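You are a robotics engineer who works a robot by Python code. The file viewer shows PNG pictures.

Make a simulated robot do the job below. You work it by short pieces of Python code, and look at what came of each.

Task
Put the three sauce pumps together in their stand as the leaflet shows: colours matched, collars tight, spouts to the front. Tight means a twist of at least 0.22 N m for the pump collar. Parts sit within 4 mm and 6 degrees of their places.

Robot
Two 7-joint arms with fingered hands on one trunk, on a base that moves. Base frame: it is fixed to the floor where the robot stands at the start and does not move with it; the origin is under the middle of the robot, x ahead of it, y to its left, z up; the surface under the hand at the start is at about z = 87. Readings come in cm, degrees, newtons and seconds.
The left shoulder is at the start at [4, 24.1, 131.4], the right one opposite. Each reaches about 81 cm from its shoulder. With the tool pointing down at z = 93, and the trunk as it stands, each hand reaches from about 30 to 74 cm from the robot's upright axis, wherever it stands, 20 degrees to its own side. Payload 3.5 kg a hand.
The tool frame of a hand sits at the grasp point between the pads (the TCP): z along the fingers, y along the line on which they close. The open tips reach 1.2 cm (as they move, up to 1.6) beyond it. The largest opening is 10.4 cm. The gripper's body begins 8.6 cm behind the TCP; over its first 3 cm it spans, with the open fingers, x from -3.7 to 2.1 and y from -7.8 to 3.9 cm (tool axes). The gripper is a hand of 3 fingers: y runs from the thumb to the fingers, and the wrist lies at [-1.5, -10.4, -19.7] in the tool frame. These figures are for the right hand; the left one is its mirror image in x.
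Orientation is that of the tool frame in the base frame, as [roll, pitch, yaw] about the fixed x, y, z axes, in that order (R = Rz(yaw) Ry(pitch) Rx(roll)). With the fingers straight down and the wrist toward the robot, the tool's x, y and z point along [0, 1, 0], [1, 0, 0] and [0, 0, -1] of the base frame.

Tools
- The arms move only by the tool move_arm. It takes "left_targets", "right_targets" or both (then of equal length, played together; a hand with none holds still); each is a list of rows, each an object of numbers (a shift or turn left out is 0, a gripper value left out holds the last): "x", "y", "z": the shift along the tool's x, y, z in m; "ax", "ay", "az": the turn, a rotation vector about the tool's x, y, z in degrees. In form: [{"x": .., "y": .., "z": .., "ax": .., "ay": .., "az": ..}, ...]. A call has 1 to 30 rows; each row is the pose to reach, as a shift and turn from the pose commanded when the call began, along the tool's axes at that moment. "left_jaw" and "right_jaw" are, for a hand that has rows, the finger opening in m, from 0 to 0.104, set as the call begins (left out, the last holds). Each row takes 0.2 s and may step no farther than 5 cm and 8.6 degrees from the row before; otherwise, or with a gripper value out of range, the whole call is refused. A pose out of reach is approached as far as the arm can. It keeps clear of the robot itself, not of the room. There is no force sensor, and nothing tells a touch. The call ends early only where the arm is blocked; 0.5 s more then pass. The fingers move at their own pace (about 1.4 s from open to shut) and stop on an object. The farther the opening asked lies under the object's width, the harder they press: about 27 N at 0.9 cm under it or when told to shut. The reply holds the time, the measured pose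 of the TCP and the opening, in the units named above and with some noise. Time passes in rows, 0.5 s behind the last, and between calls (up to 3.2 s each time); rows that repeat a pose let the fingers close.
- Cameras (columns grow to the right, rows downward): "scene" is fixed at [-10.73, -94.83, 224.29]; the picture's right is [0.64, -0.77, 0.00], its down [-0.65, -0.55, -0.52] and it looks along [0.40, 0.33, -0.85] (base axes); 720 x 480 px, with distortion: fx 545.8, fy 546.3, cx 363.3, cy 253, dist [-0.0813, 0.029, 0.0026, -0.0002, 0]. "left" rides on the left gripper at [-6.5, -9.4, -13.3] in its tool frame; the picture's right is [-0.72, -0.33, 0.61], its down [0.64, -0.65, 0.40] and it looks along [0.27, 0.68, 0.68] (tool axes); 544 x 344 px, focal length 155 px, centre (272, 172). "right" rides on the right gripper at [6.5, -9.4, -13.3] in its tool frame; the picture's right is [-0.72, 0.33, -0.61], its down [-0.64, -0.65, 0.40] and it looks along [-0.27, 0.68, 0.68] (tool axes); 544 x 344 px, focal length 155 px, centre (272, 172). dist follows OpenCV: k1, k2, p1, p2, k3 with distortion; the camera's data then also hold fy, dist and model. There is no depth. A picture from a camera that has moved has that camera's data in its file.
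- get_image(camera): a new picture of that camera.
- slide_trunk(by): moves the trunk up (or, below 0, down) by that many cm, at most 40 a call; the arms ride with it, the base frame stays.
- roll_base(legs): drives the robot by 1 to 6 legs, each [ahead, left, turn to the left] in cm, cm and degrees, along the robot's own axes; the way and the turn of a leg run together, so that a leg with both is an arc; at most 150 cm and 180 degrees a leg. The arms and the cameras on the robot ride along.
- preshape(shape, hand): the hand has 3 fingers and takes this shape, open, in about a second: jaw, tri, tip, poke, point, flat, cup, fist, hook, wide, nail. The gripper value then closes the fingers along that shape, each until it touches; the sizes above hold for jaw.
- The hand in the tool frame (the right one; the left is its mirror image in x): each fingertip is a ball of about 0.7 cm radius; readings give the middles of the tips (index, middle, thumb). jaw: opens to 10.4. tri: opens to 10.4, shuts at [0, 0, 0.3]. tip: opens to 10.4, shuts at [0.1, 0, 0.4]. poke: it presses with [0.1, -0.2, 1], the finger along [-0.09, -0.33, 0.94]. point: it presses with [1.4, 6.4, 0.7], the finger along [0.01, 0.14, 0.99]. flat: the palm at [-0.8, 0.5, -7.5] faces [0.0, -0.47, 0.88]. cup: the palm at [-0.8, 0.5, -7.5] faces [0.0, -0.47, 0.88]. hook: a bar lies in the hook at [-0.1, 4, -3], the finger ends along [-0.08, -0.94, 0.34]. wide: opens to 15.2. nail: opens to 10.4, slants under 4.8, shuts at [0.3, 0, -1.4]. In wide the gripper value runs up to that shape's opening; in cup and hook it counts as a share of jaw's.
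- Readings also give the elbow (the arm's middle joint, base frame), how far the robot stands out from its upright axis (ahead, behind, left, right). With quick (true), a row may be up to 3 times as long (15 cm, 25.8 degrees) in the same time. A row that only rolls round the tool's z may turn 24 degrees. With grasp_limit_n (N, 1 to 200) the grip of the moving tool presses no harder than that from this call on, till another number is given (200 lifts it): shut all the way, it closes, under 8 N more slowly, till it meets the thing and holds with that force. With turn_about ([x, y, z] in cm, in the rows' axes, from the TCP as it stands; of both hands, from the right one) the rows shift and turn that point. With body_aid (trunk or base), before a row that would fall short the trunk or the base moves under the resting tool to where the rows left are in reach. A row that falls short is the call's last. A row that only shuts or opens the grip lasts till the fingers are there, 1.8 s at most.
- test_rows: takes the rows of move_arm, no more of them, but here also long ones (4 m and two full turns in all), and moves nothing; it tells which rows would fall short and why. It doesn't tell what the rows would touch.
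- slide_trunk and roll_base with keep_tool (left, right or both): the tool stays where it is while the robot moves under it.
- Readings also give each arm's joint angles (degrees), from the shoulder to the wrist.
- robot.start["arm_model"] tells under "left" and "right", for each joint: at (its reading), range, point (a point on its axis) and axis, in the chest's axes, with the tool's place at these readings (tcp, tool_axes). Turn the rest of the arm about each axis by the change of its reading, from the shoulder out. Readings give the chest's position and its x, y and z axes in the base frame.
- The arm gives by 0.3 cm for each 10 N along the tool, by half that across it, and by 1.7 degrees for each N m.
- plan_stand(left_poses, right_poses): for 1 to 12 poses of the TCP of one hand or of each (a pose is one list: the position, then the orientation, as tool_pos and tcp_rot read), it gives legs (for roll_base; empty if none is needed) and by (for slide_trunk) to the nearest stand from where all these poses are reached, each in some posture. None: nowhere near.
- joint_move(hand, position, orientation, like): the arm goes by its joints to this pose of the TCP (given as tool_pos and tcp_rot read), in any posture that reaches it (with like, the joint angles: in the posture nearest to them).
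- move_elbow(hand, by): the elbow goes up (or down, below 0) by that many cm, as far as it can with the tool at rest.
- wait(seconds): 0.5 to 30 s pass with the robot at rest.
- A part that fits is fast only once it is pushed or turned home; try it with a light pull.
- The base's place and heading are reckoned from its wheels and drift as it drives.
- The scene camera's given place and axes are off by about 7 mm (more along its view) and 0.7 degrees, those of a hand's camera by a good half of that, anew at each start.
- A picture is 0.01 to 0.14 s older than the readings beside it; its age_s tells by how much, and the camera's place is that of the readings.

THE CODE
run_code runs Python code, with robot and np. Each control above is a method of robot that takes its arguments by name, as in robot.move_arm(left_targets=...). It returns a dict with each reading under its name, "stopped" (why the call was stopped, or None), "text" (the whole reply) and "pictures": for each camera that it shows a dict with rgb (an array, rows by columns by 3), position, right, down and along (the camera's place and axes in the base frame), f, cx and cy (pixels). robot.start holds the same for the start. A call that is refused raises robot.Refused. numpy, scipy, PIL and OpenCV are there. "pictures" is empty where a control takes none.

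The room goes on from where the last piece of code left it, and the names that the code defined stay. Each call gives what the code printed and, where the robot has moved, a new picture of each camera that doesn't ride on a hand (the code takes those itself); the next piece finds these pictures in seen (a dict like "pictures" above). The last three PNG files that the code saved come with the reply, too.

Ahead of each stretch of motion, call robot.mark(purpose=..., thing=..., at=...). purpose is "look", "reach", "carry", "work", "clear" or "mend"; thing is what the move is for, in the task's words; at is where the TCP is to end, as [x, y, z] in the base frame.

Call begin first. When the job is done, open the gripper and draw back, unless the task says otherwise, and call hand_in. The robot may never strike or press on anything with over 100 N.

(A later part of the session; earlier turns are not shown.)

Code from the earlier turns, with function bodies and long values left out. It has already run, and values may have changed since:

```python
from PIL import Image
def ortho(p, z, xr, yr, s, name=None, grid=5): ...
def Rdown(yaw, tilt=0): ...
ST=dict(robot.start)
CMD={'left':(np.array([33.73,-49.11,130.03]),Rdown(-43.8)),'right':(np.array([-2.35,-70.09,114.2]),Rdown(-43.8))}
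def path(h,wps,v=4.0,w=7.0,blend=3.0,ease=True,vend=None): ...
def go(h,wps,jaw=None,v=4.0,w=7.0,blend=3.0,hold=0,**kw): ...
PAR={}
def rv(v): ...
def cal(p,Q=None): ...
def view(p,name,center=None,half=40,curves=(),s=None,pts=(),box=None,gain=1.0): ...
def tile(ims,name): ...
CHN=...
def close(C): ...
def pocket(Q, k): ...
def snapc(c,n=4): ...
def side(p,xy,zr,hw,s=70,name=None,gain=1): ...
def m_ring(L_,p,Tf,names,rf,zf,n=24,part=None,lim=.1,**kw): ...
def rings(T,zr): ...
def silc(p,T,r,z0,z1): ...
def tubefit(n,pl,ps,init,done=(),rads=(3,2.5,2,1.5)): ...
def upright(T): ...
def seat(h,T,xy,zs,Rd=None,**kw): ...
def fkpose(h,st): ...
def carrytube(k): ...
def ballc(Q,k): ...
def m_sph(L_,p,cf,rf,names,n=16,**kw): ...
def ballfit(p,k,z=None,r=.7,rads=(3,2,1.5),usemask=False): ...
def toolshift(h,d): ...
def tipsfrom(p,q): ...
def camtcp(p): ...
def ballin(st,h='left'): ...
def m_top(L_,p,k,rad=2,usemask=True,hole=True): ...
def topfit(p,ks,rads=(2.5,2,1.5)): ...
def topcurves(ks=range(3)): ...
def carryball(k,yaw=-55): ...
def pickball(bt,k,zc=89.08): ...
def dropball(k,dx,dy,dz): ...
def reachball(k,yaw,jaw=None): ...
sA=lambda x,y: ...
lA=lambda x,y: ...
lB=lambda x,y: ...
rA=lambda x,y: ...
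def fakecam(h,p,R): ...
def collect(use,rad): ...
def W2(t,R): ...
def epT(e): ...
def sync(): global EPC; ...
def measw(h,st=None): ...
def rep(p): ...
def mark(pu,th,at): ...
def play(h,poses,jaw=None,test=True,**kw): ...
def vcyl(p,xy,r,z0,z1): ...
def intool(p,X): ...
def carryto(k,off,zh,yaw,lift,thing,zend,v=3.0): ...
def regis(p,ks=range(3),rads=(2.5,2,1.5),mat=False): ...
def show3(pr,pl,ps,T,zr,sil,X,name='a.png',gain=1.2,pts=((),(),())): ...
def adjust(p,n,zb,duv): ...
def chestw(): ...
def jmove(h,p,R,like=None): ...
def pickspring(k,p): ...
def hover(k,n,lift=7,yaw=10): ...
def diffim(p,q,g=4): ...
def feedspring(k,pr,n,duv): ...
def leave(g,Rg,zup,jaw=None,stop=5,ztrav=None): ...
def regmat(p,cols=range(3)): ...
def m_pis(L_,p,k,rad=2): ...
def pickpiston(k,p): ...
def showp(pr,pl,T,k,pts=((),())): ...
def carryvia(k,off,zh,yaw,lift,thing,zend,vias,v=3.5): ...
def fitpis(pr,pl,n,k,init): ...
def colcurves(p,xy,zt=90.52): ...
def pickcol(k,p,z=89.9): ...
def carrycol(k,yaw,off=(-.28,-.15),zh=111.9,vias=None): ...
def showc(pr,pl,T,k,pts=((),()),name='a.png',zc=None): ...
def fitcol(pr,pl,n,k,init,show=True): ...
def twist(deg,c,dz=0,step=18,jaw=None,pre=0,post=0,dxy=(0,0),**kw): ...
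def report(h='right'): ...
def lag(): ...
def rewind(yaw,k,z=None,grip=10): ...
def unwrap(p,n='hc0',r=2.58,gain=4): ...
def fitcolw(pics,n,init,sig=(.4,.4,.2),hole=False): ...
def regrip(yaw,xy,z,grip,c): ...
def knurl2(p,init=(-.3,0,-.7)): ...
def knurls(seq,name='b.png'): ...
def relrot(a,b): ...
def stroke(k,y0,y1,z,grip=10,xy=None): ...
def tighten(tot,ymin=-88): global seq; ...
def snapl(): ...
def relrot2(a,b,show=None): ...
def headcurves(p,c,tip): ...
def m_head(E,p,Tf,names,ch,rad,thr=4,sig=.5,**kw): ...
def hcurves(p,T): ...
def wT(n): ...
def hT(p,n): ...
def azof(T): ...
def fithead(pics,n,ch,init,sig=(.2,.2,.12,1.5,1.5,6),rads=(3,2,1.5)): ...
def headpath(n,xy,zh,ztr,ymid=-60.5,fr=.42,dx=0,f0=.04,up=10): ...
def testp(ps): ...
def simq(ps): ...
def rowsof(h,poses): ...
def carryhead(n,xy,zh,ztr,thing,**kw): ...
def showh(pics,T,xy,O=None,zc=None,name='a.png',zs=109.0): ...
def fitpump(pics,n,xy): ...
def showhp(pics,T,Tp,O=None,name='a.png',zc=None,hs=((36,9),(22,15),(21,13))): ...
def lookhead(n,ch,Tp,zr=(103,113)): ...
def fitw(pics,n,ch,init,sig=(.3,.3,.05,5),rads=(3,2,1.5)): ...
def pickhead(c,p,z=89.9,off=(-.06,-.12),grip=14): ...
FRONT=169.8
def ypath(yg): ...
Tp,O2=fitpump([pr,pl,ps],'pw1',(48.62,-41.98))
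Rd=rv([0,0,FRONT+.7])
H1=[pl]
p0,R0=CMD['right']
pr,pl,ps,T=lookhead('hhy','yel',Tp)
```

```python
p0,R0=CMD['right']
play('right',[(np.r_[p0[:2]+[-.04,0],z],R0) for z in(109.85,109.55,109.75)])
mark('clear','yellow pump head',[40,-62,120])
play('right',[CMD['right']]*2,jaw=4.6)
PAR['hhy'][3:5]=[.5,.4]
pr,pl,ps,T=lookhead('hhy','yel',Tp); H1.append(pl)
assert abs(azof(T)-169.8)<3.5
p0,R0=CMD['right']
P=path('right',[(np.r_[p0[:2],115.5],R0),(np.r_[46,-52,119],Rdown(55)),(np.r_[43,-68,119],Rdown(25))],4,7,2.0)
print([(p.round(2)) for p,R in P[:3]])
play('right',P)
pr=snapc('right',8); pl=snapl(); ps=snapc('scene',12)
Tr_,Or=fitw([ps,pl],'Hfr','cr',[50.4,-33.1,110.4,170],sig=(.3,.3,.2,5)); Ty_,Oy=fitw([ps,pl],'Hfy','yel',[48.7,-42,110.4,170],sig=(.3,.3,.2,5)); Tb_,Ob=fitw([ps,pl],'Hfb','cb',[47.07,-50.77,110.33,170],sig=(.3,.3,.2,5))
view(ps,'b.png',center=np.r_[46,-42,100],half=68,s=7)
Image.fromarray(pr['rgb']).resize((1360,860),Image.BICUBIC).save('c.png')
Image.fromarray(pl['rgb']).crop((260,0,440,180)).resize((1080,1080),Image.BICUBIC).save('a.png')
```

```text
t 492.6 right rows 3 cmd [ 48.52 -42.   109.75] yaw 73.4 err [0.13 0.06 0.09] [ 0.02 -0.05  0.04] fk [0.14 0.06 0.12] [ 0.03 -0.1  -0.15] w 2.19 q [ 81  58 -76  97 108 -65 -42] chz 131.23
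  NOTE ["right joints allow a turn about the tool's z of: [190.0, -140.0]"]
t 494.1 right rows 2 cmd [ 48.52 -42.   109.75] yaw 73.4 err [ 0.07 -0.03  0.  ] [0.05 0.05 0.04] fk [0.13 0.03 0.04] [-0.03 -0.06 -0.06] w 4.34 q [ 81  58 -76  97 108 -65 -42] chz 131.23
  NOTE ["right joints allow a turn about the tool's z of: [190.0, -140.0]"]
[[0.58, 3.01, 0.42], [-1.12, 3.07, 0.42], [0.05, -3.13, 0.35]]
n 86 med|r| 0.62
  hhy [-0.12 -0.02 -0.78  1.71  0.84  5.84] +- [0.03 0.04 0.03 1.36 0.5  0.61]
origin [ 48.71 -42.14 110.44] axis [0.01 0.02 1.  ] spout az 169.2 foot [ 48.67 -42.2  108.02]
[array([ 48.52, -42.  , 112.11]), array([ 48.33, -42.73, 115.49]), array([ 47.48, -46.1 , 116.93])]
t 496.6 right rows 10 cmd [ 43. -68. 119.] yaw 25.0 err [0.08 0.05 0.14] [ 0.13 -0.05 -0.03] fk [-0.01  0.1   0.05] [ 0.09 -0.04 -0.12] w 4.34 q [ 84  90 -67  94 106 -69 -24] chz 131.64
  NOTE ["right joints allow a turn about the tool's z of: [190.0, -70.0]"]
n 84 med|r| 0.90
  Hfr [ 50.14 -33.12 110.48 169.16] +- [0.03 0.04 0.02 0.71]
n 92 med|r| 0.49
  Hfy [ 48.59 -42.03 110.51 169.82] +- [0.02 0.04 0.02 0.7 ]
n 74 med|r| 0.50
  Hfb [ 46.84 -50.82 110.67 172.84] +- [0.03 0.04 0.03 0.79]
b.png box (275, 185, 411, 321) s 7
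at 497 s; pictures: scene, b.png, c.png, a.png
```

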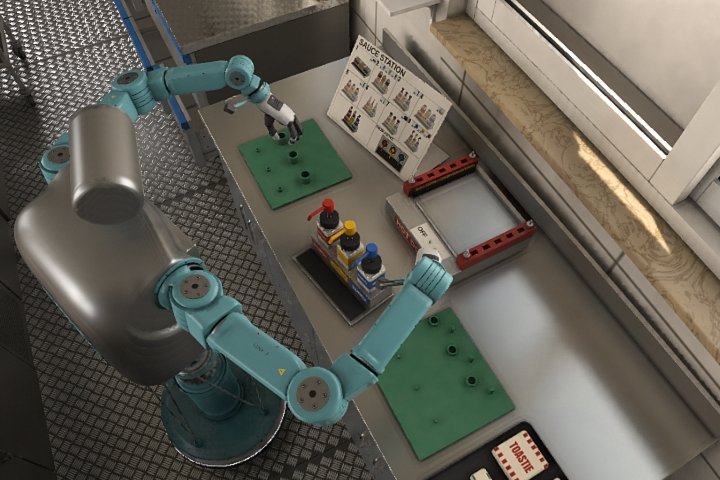

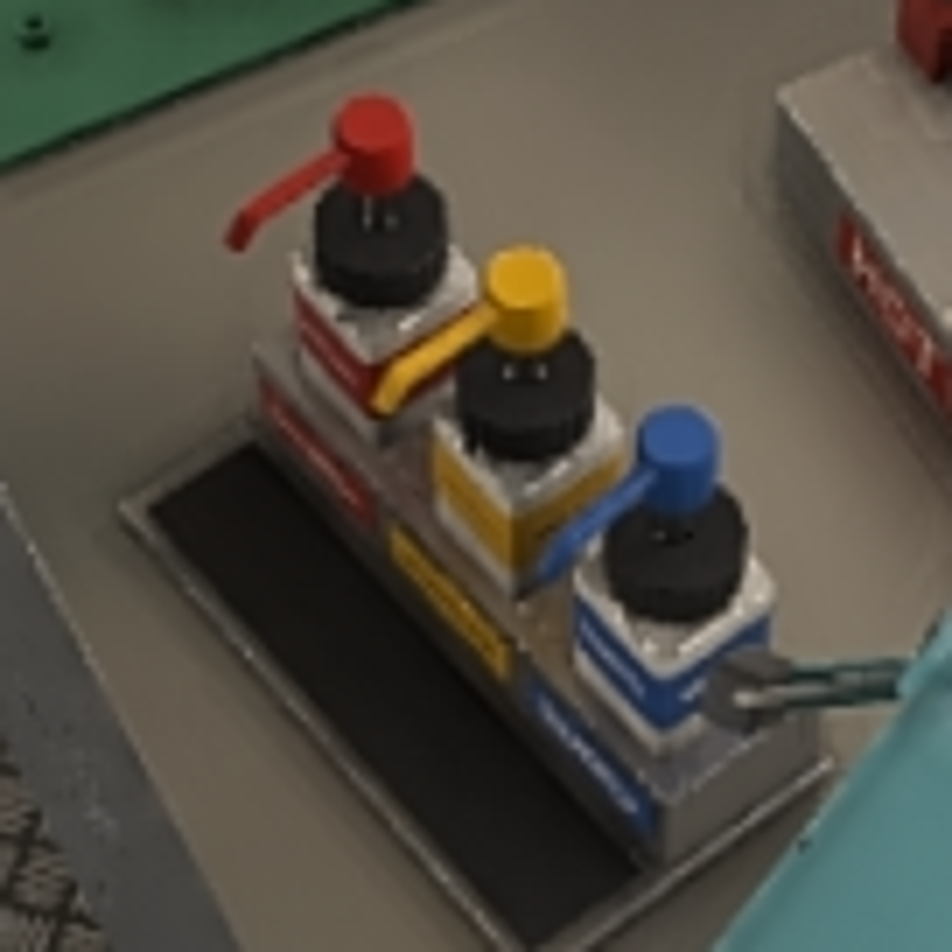

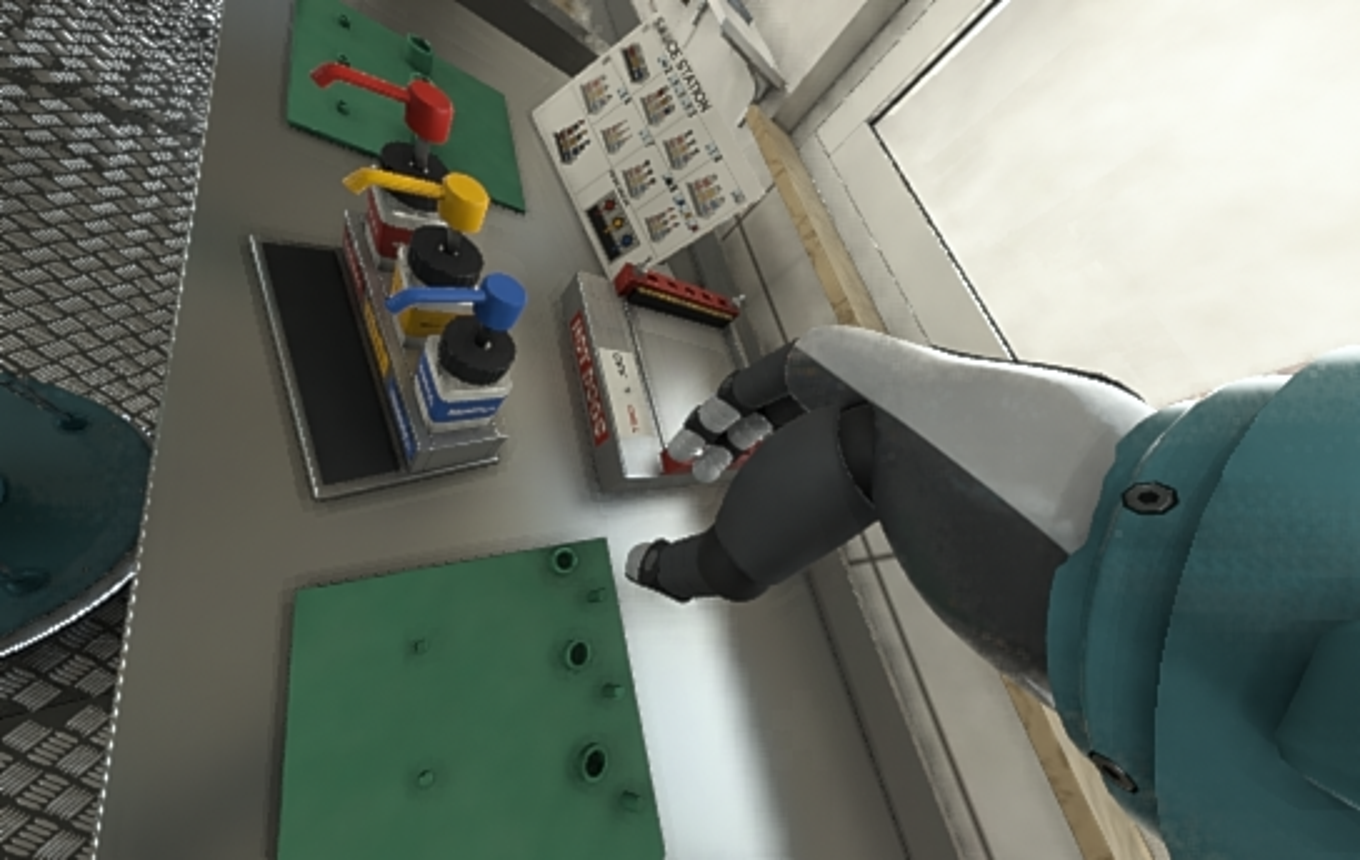

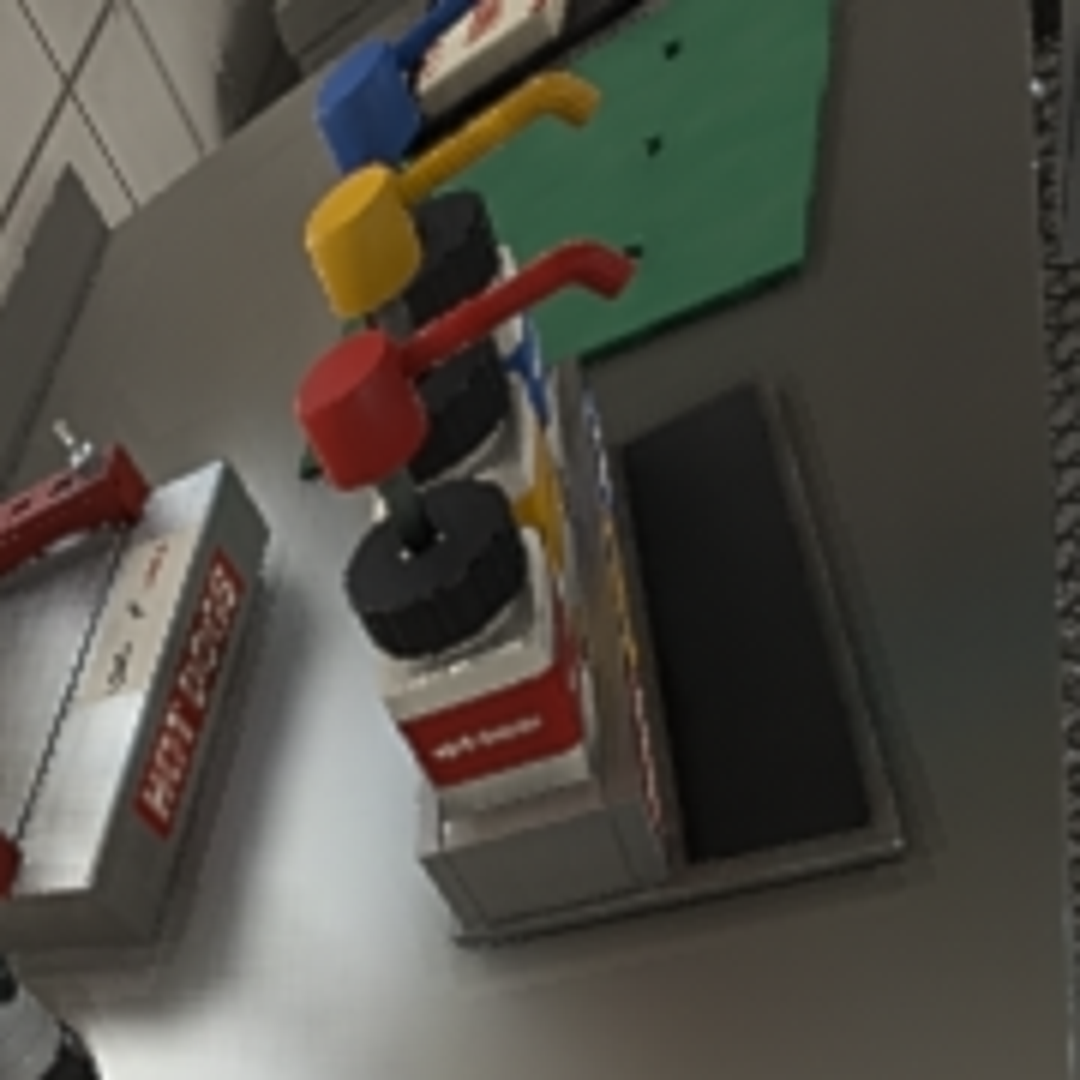

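```python
regmat(pr,cols=[])
CHN['b2']=lambda a:a[...,2]-(a[...,0]+a[...,1])/2; CHN['r2']=lambda a:a[...,0]-(a[...,1]+a[...,2])/2
R3={}
for n,ch,init in(('Hfr','r2',[50.25,-33.1,110.45,170]),('Hfy','yel',[48.6,-42,110.45,170]),('Hfb','b2',[46.95,-50.77,110.45,171])):
    R3[n]=fitw([pr,ps,pl],n,ch,init,sig=(.3,.3,.2,5))
for k,xy in enumerate(((50.3,-33.1),(48.6,-42),(47,-50.8))): fitpump([pr,ps],'pf%d'%k,xy)
tile([ortho(cal(p),109.95,(38,54),(-56,-28),32,grid=2) for p in(pr,ps)],'a.png')
tile([ortho(cal(p),z,(33,56),(-58,-24),27,grid=2) for p,z in((pr,88.3),(ps,88.3))],'b.png')
view(pr,'c.png',box=(90,10,230,210),s=6,curves=sum([hcurves(pr,R3[n][0]) for n in R3],[])+[close(pocket(PAR,k)[1]) for k in range(3)],pts=sum([R3[n][1][0] for n in R3],[]))
```

```text
[-0.05  0.05 -0.01  0.03  0.1   0.08]
n 133 med|r| 0.65
  Hfr [ 50.22 -33.04 110.53 169.36] +- [0.02 0.03 0.01 0.54]
n 133 med|r| 0.59
  Hfy [ 48.58 -41.97 110.54 170.  ] +- [0.02 0.03 0.02 0.51]
n 120 med|r| 0.71
  Hfb [ 46.9  -50.68 110.64 173.42] +- [0.02 0.02 0.02 0.48]
n 59 med|r| 0.33
  pf0 [ 50.27 -32.93 104.42   0.1   -0.11] +- [0.05 0.07 0.06 0.65 0.67]
stem top [ 50.26 -32.94 109.12]
n 67 med|r| 0.48
  pf1 [ 48.65 -41.83 104.42   0.21   0.03] +- [0.05 0.06 0.07 0.67 0.67]
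stem top [ 48.66 -41.84 109.12]
n 69 med|r| 0.57
  pf2 [ 46.96 -50.71 104.39   0.07   0.13] +- [0.05 0.05 0.07 0.68 0.68]
stem top [ 46.97 -50.71 109.09]
c.png box (90, 10, 230, 210) s 6
at 497 s; pictures: a.png, b.png, c.png
```

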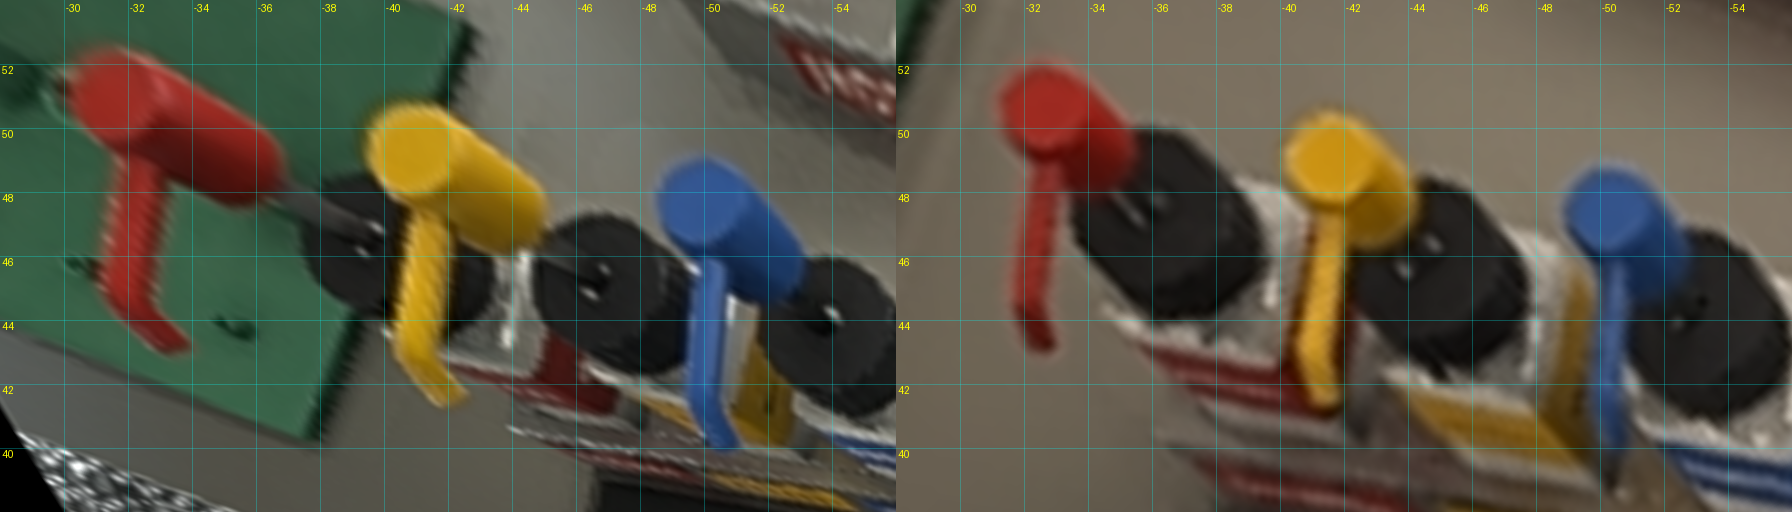

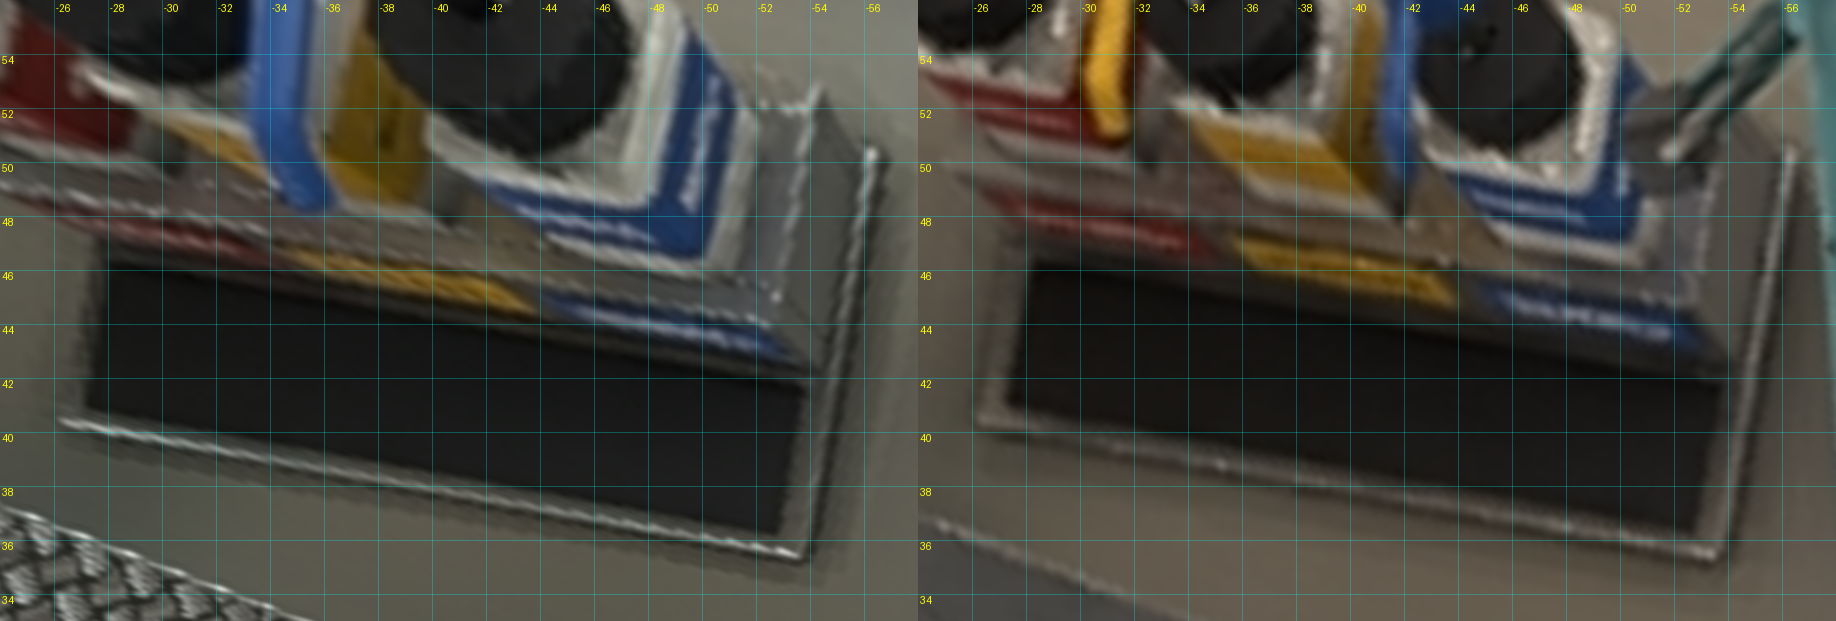

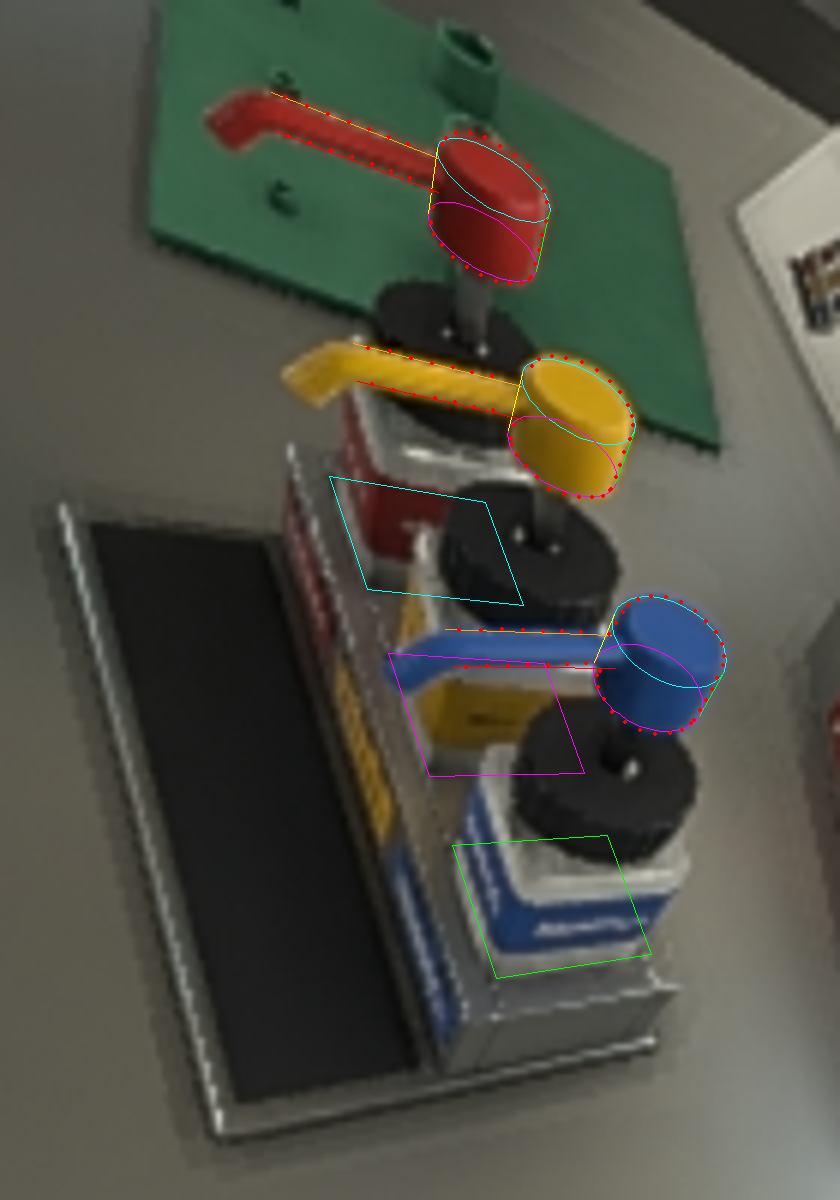

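```python
from PIL import Image
ps={c:robot.get_image(camera=c)['pictures'][c] for c in ('scene','right','left')}
for c,p in ps.items():
    im=Image.fromarray(p['rgb'])
    im.resize((im.width*2,im.height*2),Image.LANCZOS).save(f'fin_{c}.png')
```

```text
at 497 s; pictures: fin_scene.png, fin_right.png, fin_left.png
```

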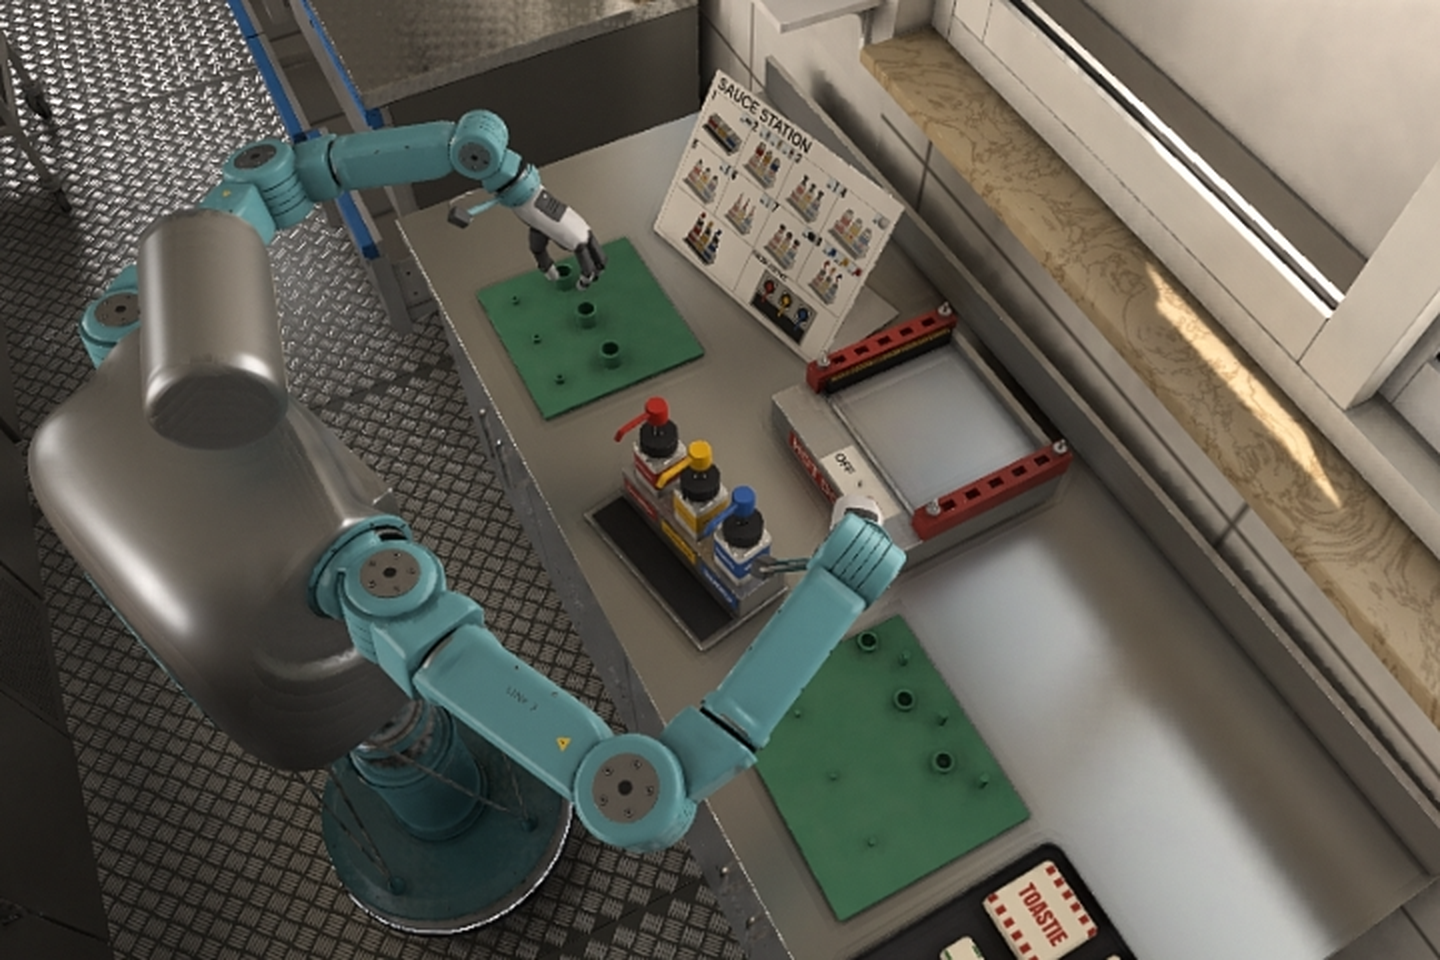

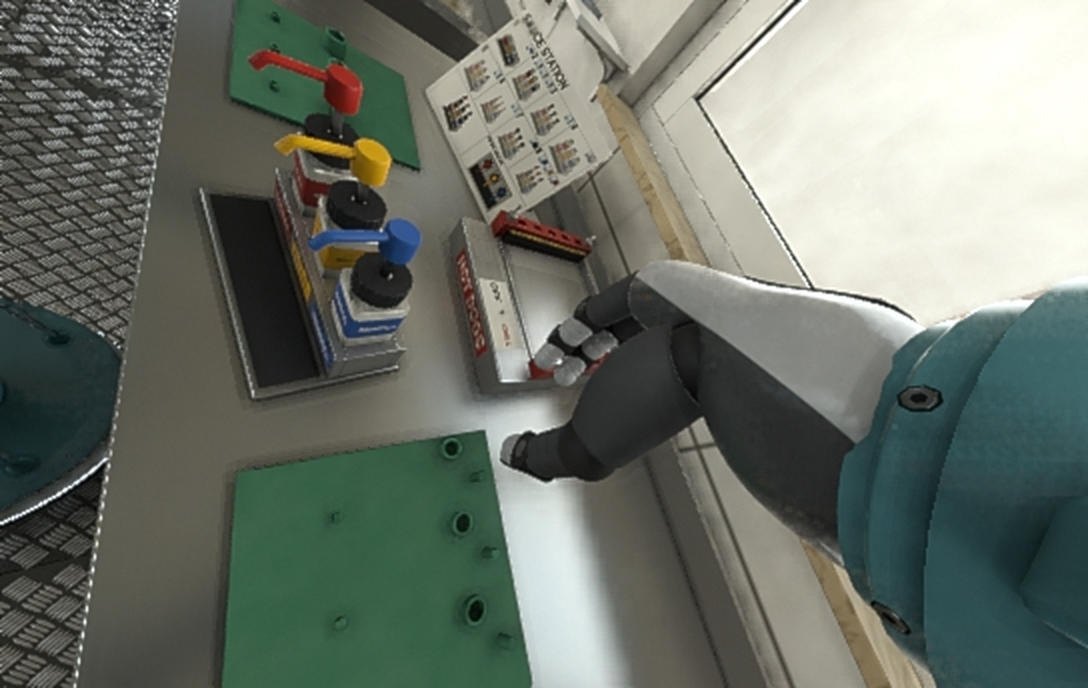

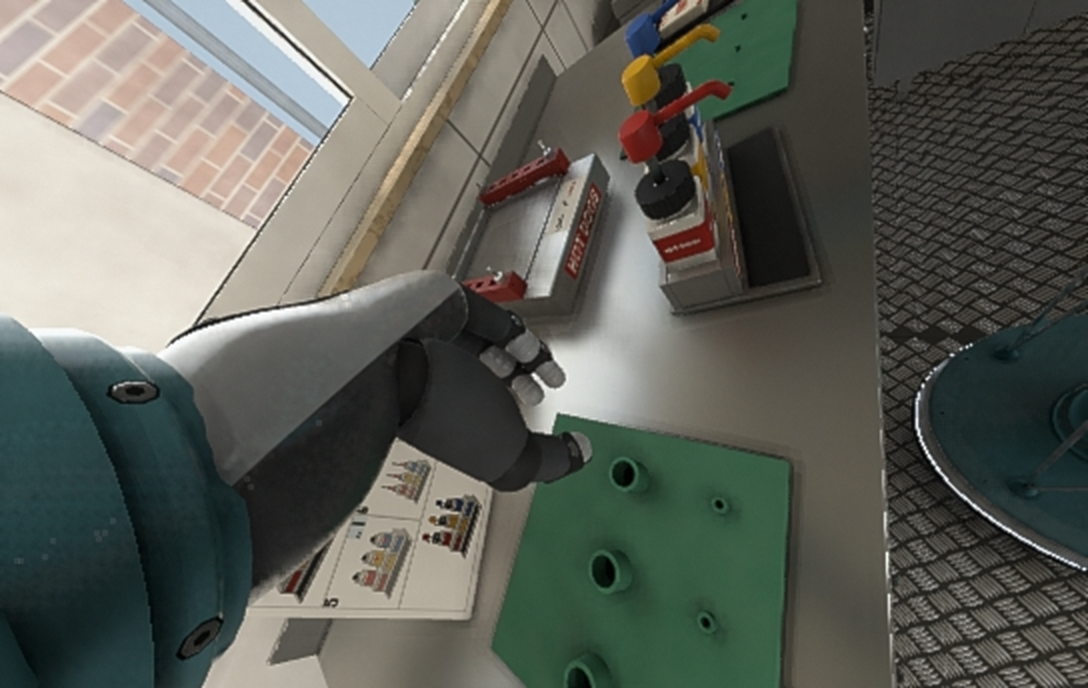

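```python
pL=snapl()
pR=snapc('right',8); o=regis(pR,ks=[])
pS=snapc('scene',8)
print('scene id',pS['id'], 'im%d'%pS['id'] in PAR)
heads={'fr':('r2',[50.22,-33.04,110.53,169.4]),'fy':('yel',[48.58,-41.97,110.54,170.0]),'fb':('b2',[46.90,-50.68,110.64,173.4])}
print({k:v for k,v in PAR.items() if k.startswith('h') or k.startswith('w')})
```

```text
scene id 315 False
{'he_left': array([-0.21, -0.15,  0.19, -0.31,  0.28,  0.16]), 'he_right': array([-0.17,  0.25, -0.23,  0.02, -0.25, -0.04]), 'he_scene': array([ 0.92, -0.53, -0.24, -0.24, -0.06,  0.78]), 'hd': array([ 65.53, -50.94, -21.42,  19.98,  89.62,  93.33]), 'hb': array([ 0.2 , -0.28, 10.79, -0.43,  0.4 , -1.44]), 'hb1': array([-0.06, -0.44, 10.85,  0.35, -2.08, -0.1 ]), 'hb2': array([ 0.21, -0.42, 10.82,  0.11, -0.06, -1.36]), 'ht': array([ 0.4 , -0.33, -0.15, -0.33, -1.49]), 'ht1': array([ 0.48, -0.19,  0.04,  0.7 , -0.83]), 'ht2': array([ 0.44, -0.31, -0.05,  1.45, -0.75]), 'hs': array([-0.35, -0.3 ,  0.  , -0.35,  0.35]), 'hs1': array([-0.35, -0.3 ,  0.  ,  0.03,  1.12]), 'hs2': array([-0.35, -0.3 ,  0.  ,  0.02,  2.19]), 'hp0': array([-0.31,  0.02,  0.05,  2.35,  0.9 ]), 'hp1': array([-0.27,  0.01,  0.  ,  2.18, -1.37]), 'hp2': array([-0.1 , -0.24, -0.  ,  1.4 ,  2.  ]), 'hc0': array([-0.25,  0.  , -0.7 ,  0.  ,  0.  ]), 'hc1': array([-0.43, -0.03, -0.78, -0.34, -1.35]), 'hc2': array([-0.22, -0.06, -0.75,  1.73,  1.14]), 'hdd': array([1.56, 2.14, 0.53, 0.44]), 'hhb': array([ -0.28,  -0.07,  -0.88,   1.79,   1.67, -16.13]), 'hhr': array([-0.21, -0.04, -0.87,  0.23,  1.39, -1.74]), 'hhy': array([-0.12, -0.02, -0.78,  1.71,  0.84,  5.84])}
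at 497 s; pictures: none, as the robot has not moved
```

```python
for n,(ch,init) in heads.items():
    for nm,pp in (('all',[pS,pR,pL]),('S',[pS]),('R',[pR]),('L',[pL])):
        import io,contextlib
        with contextlib.redirect_stdout(io.StringIO()):
            T,O=fitw(pp,n,ch,init[:3]+[171.],sig=(.3,.3,.05,8) if nm=='all' else (.2,.2,.03,8))
        print(n,nm,np.round(PAR[n],2),[len(o) for o in O])
a=ortho(cal(pS),110.0,(38,56),(-56,-28),28,grid=2)
b=ortho(cal(pR),110.0,(38,56),(-56,-28),28,grid=2)
tile([a,b],'o1.png')
```

```text
fr all [ 50.24 -33.07 110.52 169.37] [42, 43, 42]
fr S [ 50.14 -33.1  110.53 169.59] [42]
fr R [ 50.25 -33.05 110.53 169.39] [43]
fr L [ 50.27 -32.98 110.53 170.52] [45]
fy all [ 48.58 -42.   110.53 170.07] [44, 42, 44]
fy S [ 48.5  -42.03 110.54 169.88] [44]
fy R [ 48.61 -41.95 110.54 170.72] [42]
fy L [ 48.62 -42.04 110.54 168.73] [43]
fb all [ 46.9  -50.7  110.63 173.59] [43, 44, 29]
fb S [ 46.82 -50.69 110.64 174.48] [44]
fb R [ 46.9  -50.71 110.64 172.99] [44]
fb L [ 46.96 -50.69 110.64 183.33] [29]
at 497 s; pictures: o1.png
```

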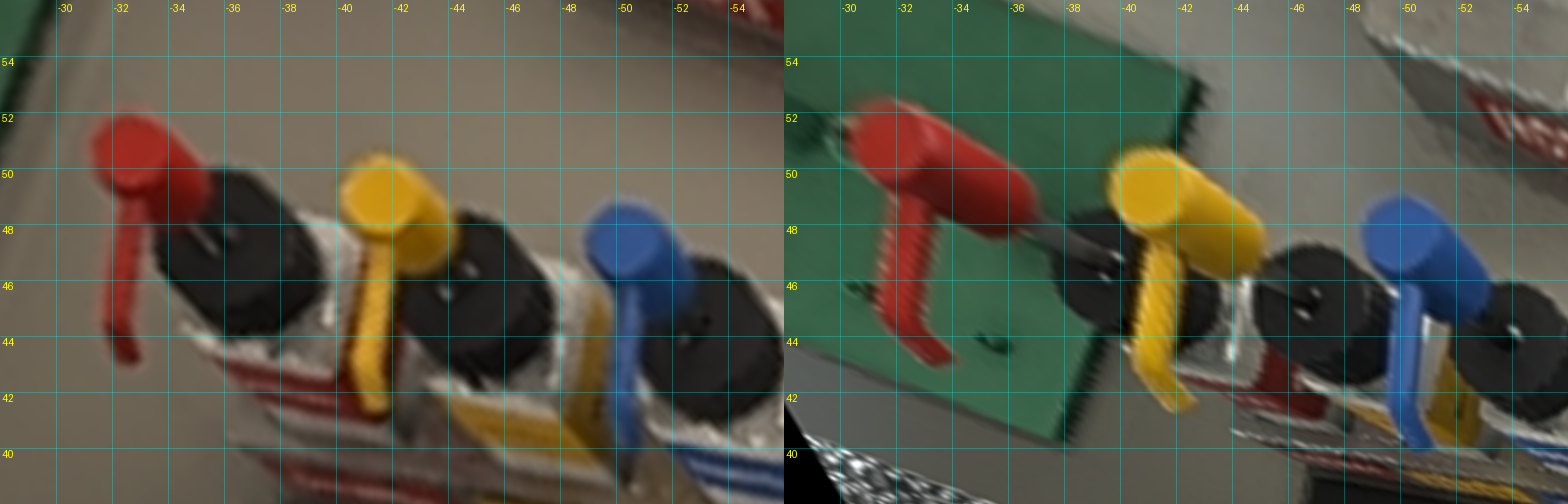

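```python
Hb=np.array([46.90,-50.70]); R=Rdown(83.5)
tcp=np.r_[Hb,109.7]-R@np.array([-.2,-.05,0]); print(tcp)
mark('mend','blue pump head',tcp)
r=go('right',[(tcp+[0,0,6.0],R),(tcp,R)],v=3.5,w=8.0,blend=2.0)
print(r['stopped'] if isinstance(r,dict) else r)
pr=snapc('right',8); regis(pr,ks=[]); pl=snapl(); ps=snapc('scene',8)
T,O=fitw([pr,pl,ps],'fb','b2',[46.9,-50.7,110.62,173.5])
print(PAR['fb'], ST['right_tool_pos'], ST['right_tcp_rot'])
p0,R0=CMD['right']; print('head in tool',R0.T@(T[0]-p0))
tile([view(pr,None,center=T[0],half=50,s=6,pts=O[0]),view(pl,None,center=T[0],half=37,s=8),view(ps,None,center=T[0],half=37,s=8)],'v.png')
```

```text
[ 46.71 -50.63 109.7 ]
t 499.3 right rows 11 cmd [ 46.71 -50.63 109.7 ] yaw 83.5 err [-0.06  0.07  0.01] [ 0.   -0.    0.37] fk [-0.01 -0.03  0.12] [0.07 0.07 0.32] w 4.34 q [ 81  65 -76  88 118 -77 -67] chz 131.17
  NOTE ["right joints allow a turn about the tool's z of: [210.0, -120.0]"]
None
n 73 med|r| 0.49
  fb [ 46.83 -50.68 110.64 174.26] +- [0.03 0.03 0.03 0.53]
[ 46.83 -50.68 110.64 174.26] [46.4, -50.88, 109.71] [180.0, 0.0, 173.5]
head in tool [-0.13 -0.04 -0.94]
at 499 s; pictures: scene, v.png
```

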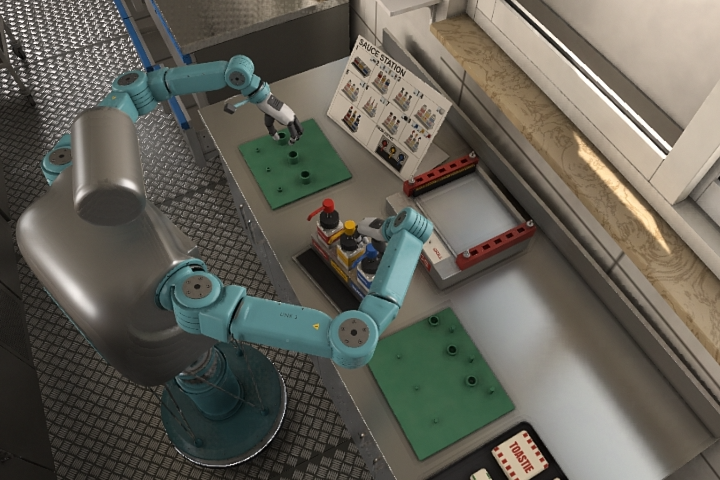

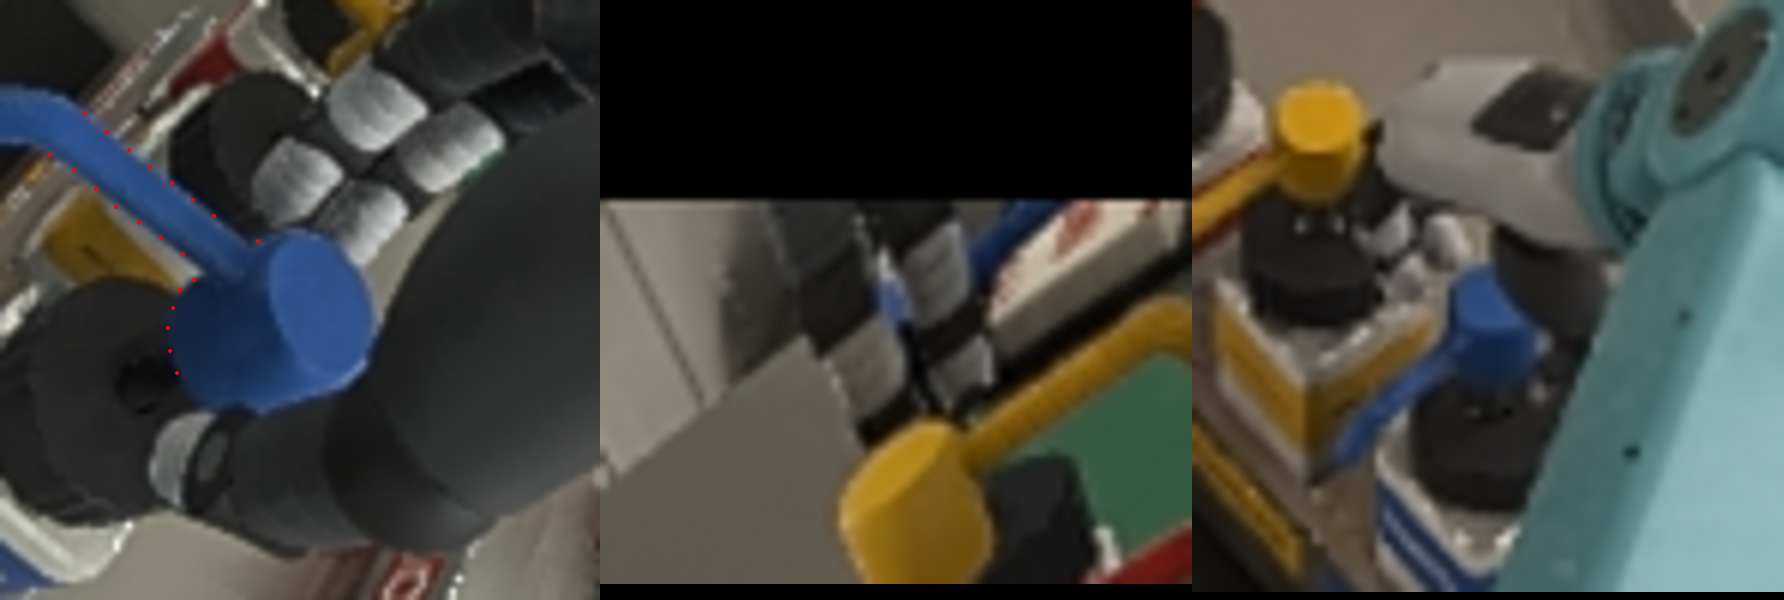

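```python
Ts,Os=fitw([pr,ps],'fb','b2',[46.85,-50.69,110.62,174]); print(PAR['fb'])
r=play('right',[CMD['right']],jaw=0,grasp_limit_n=14)
pr=snapc('right',8); regis(pr,ks=[]); ps=snapc('scene',8)
T,O=fitw([pr,ps],'fb','b2',[46.85,-50.69,110.62,174])
p0,R0=CMD['right']; print('head in tool',R0.T@(T[0]-p0), ST['right_grip_width'], ST['right_tcp_rot'])
tile([view(pr,None,center=T[0],half=60,s=6,pts=O[0]),view(ps,None,center=T[0],half=45,s=8,pts=O[1])],'v.png')
```

```text
n 61 med|r| 0.38
  fb [ 46.83 -50.69 110.63 174.12] +- [0.04 0.04 0.05 0.53]
[ 46.83 -50.69 110.63 174.12]
t 500.8 right rows 1 cmd [ 46.71 -50.63 109.7 ] yaw 83.5 err [-0.01  0.08  0.03] [ 0.   -0.    0.37] fk [ 0.03 -0.11  0.08] [-0.02  0.05  0.22] w 2.27 q [ 81  65 -76  88 118 -77 -67] chz 131.16
  NOTE ["right joints allow a turn about the tool's z of: [210.0, -120.0]"]
n 51 med|r| 0.32
  fb [ 46.89 -50.69 110.63 173.81] +- [0.04 0.05 0.05 0.66]
head in tool [-0.19 -0.04 -0.93] 2.27 [180.0, 0.0, 173.5]
at 501 s; pictures: scene, v.png
```

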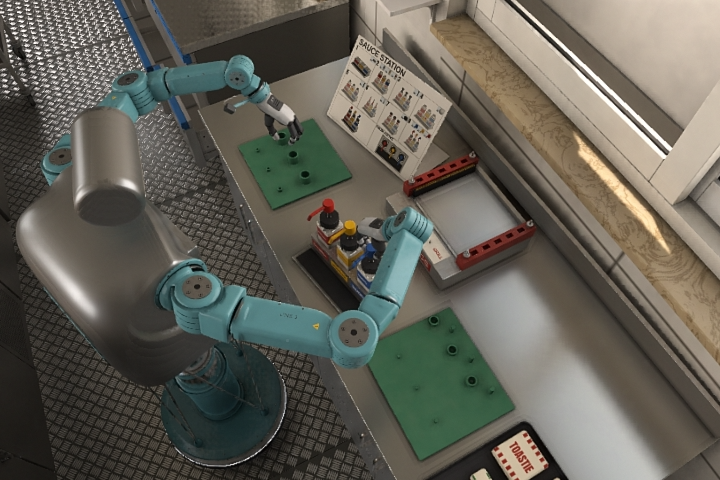

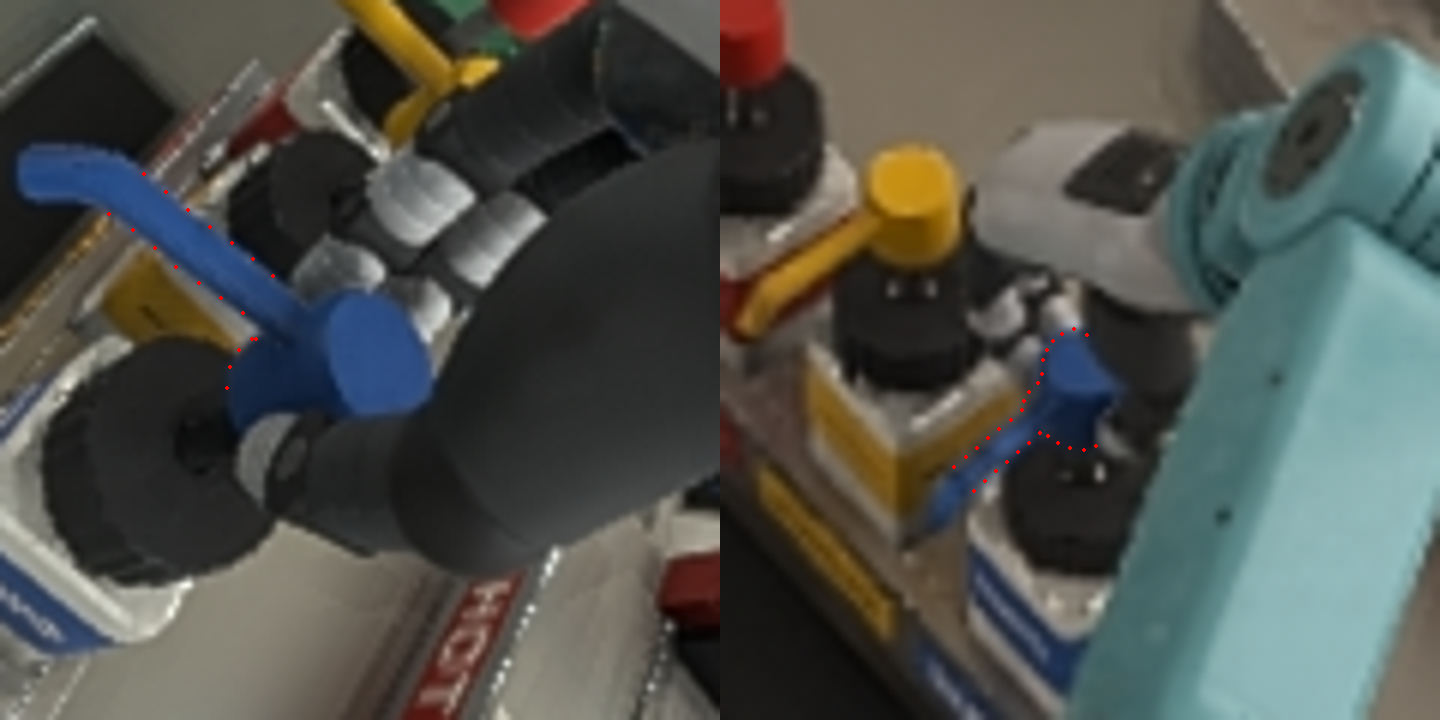

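```python
mark('work','blue pump head',CMD['right'][0])
twist(4.7,(-.19,-.04),step=3)
pr=snapc('right',8); regis(pr,ks=[]); ps=snapc('scene',8)
T,O=fitw([pr,ps],'fb','b2',[46.87,-50.69,110.62,170.5])
p0,R0=CMD['right']; print('head in tool',R0.T@(T[0]-p0), ST['right_grip_width'], ST['right_tcp_rot'])
tile([view(pr,None,center=T[0],half=60,s=6,pts=O[0]),view(ps,None,center=T[0],half=45,s=8,pts=O[1])],'v.png')
```

```text
t 501.7 cmd [ 46.71 -50.61 109.7 ] yaw 78.8 err [ 0.07  0.06 -0.04] [ 0.04  0.2  -0.03] fk [ 0.06 -0.07  0.09] [0.02 0.04 0.07] w 2.18 q [ 80  66 -76  90 117 -74 -62] [[0.75, 1.71, 0.39], [-1.15, 1.78, 0.47], [-0.02, -1.86, 0.32]]
n 49 med|r| 0.53
  fb [ 46.94 -50.77 110.65 167.38] +- [0.04 0.05 0.05 0.66]
head in tool [-0.26 -0.11 -0.95] 2.18 [-180.0, -0.2, 168.4]
at 502 s; pictures: scene, v.png
```

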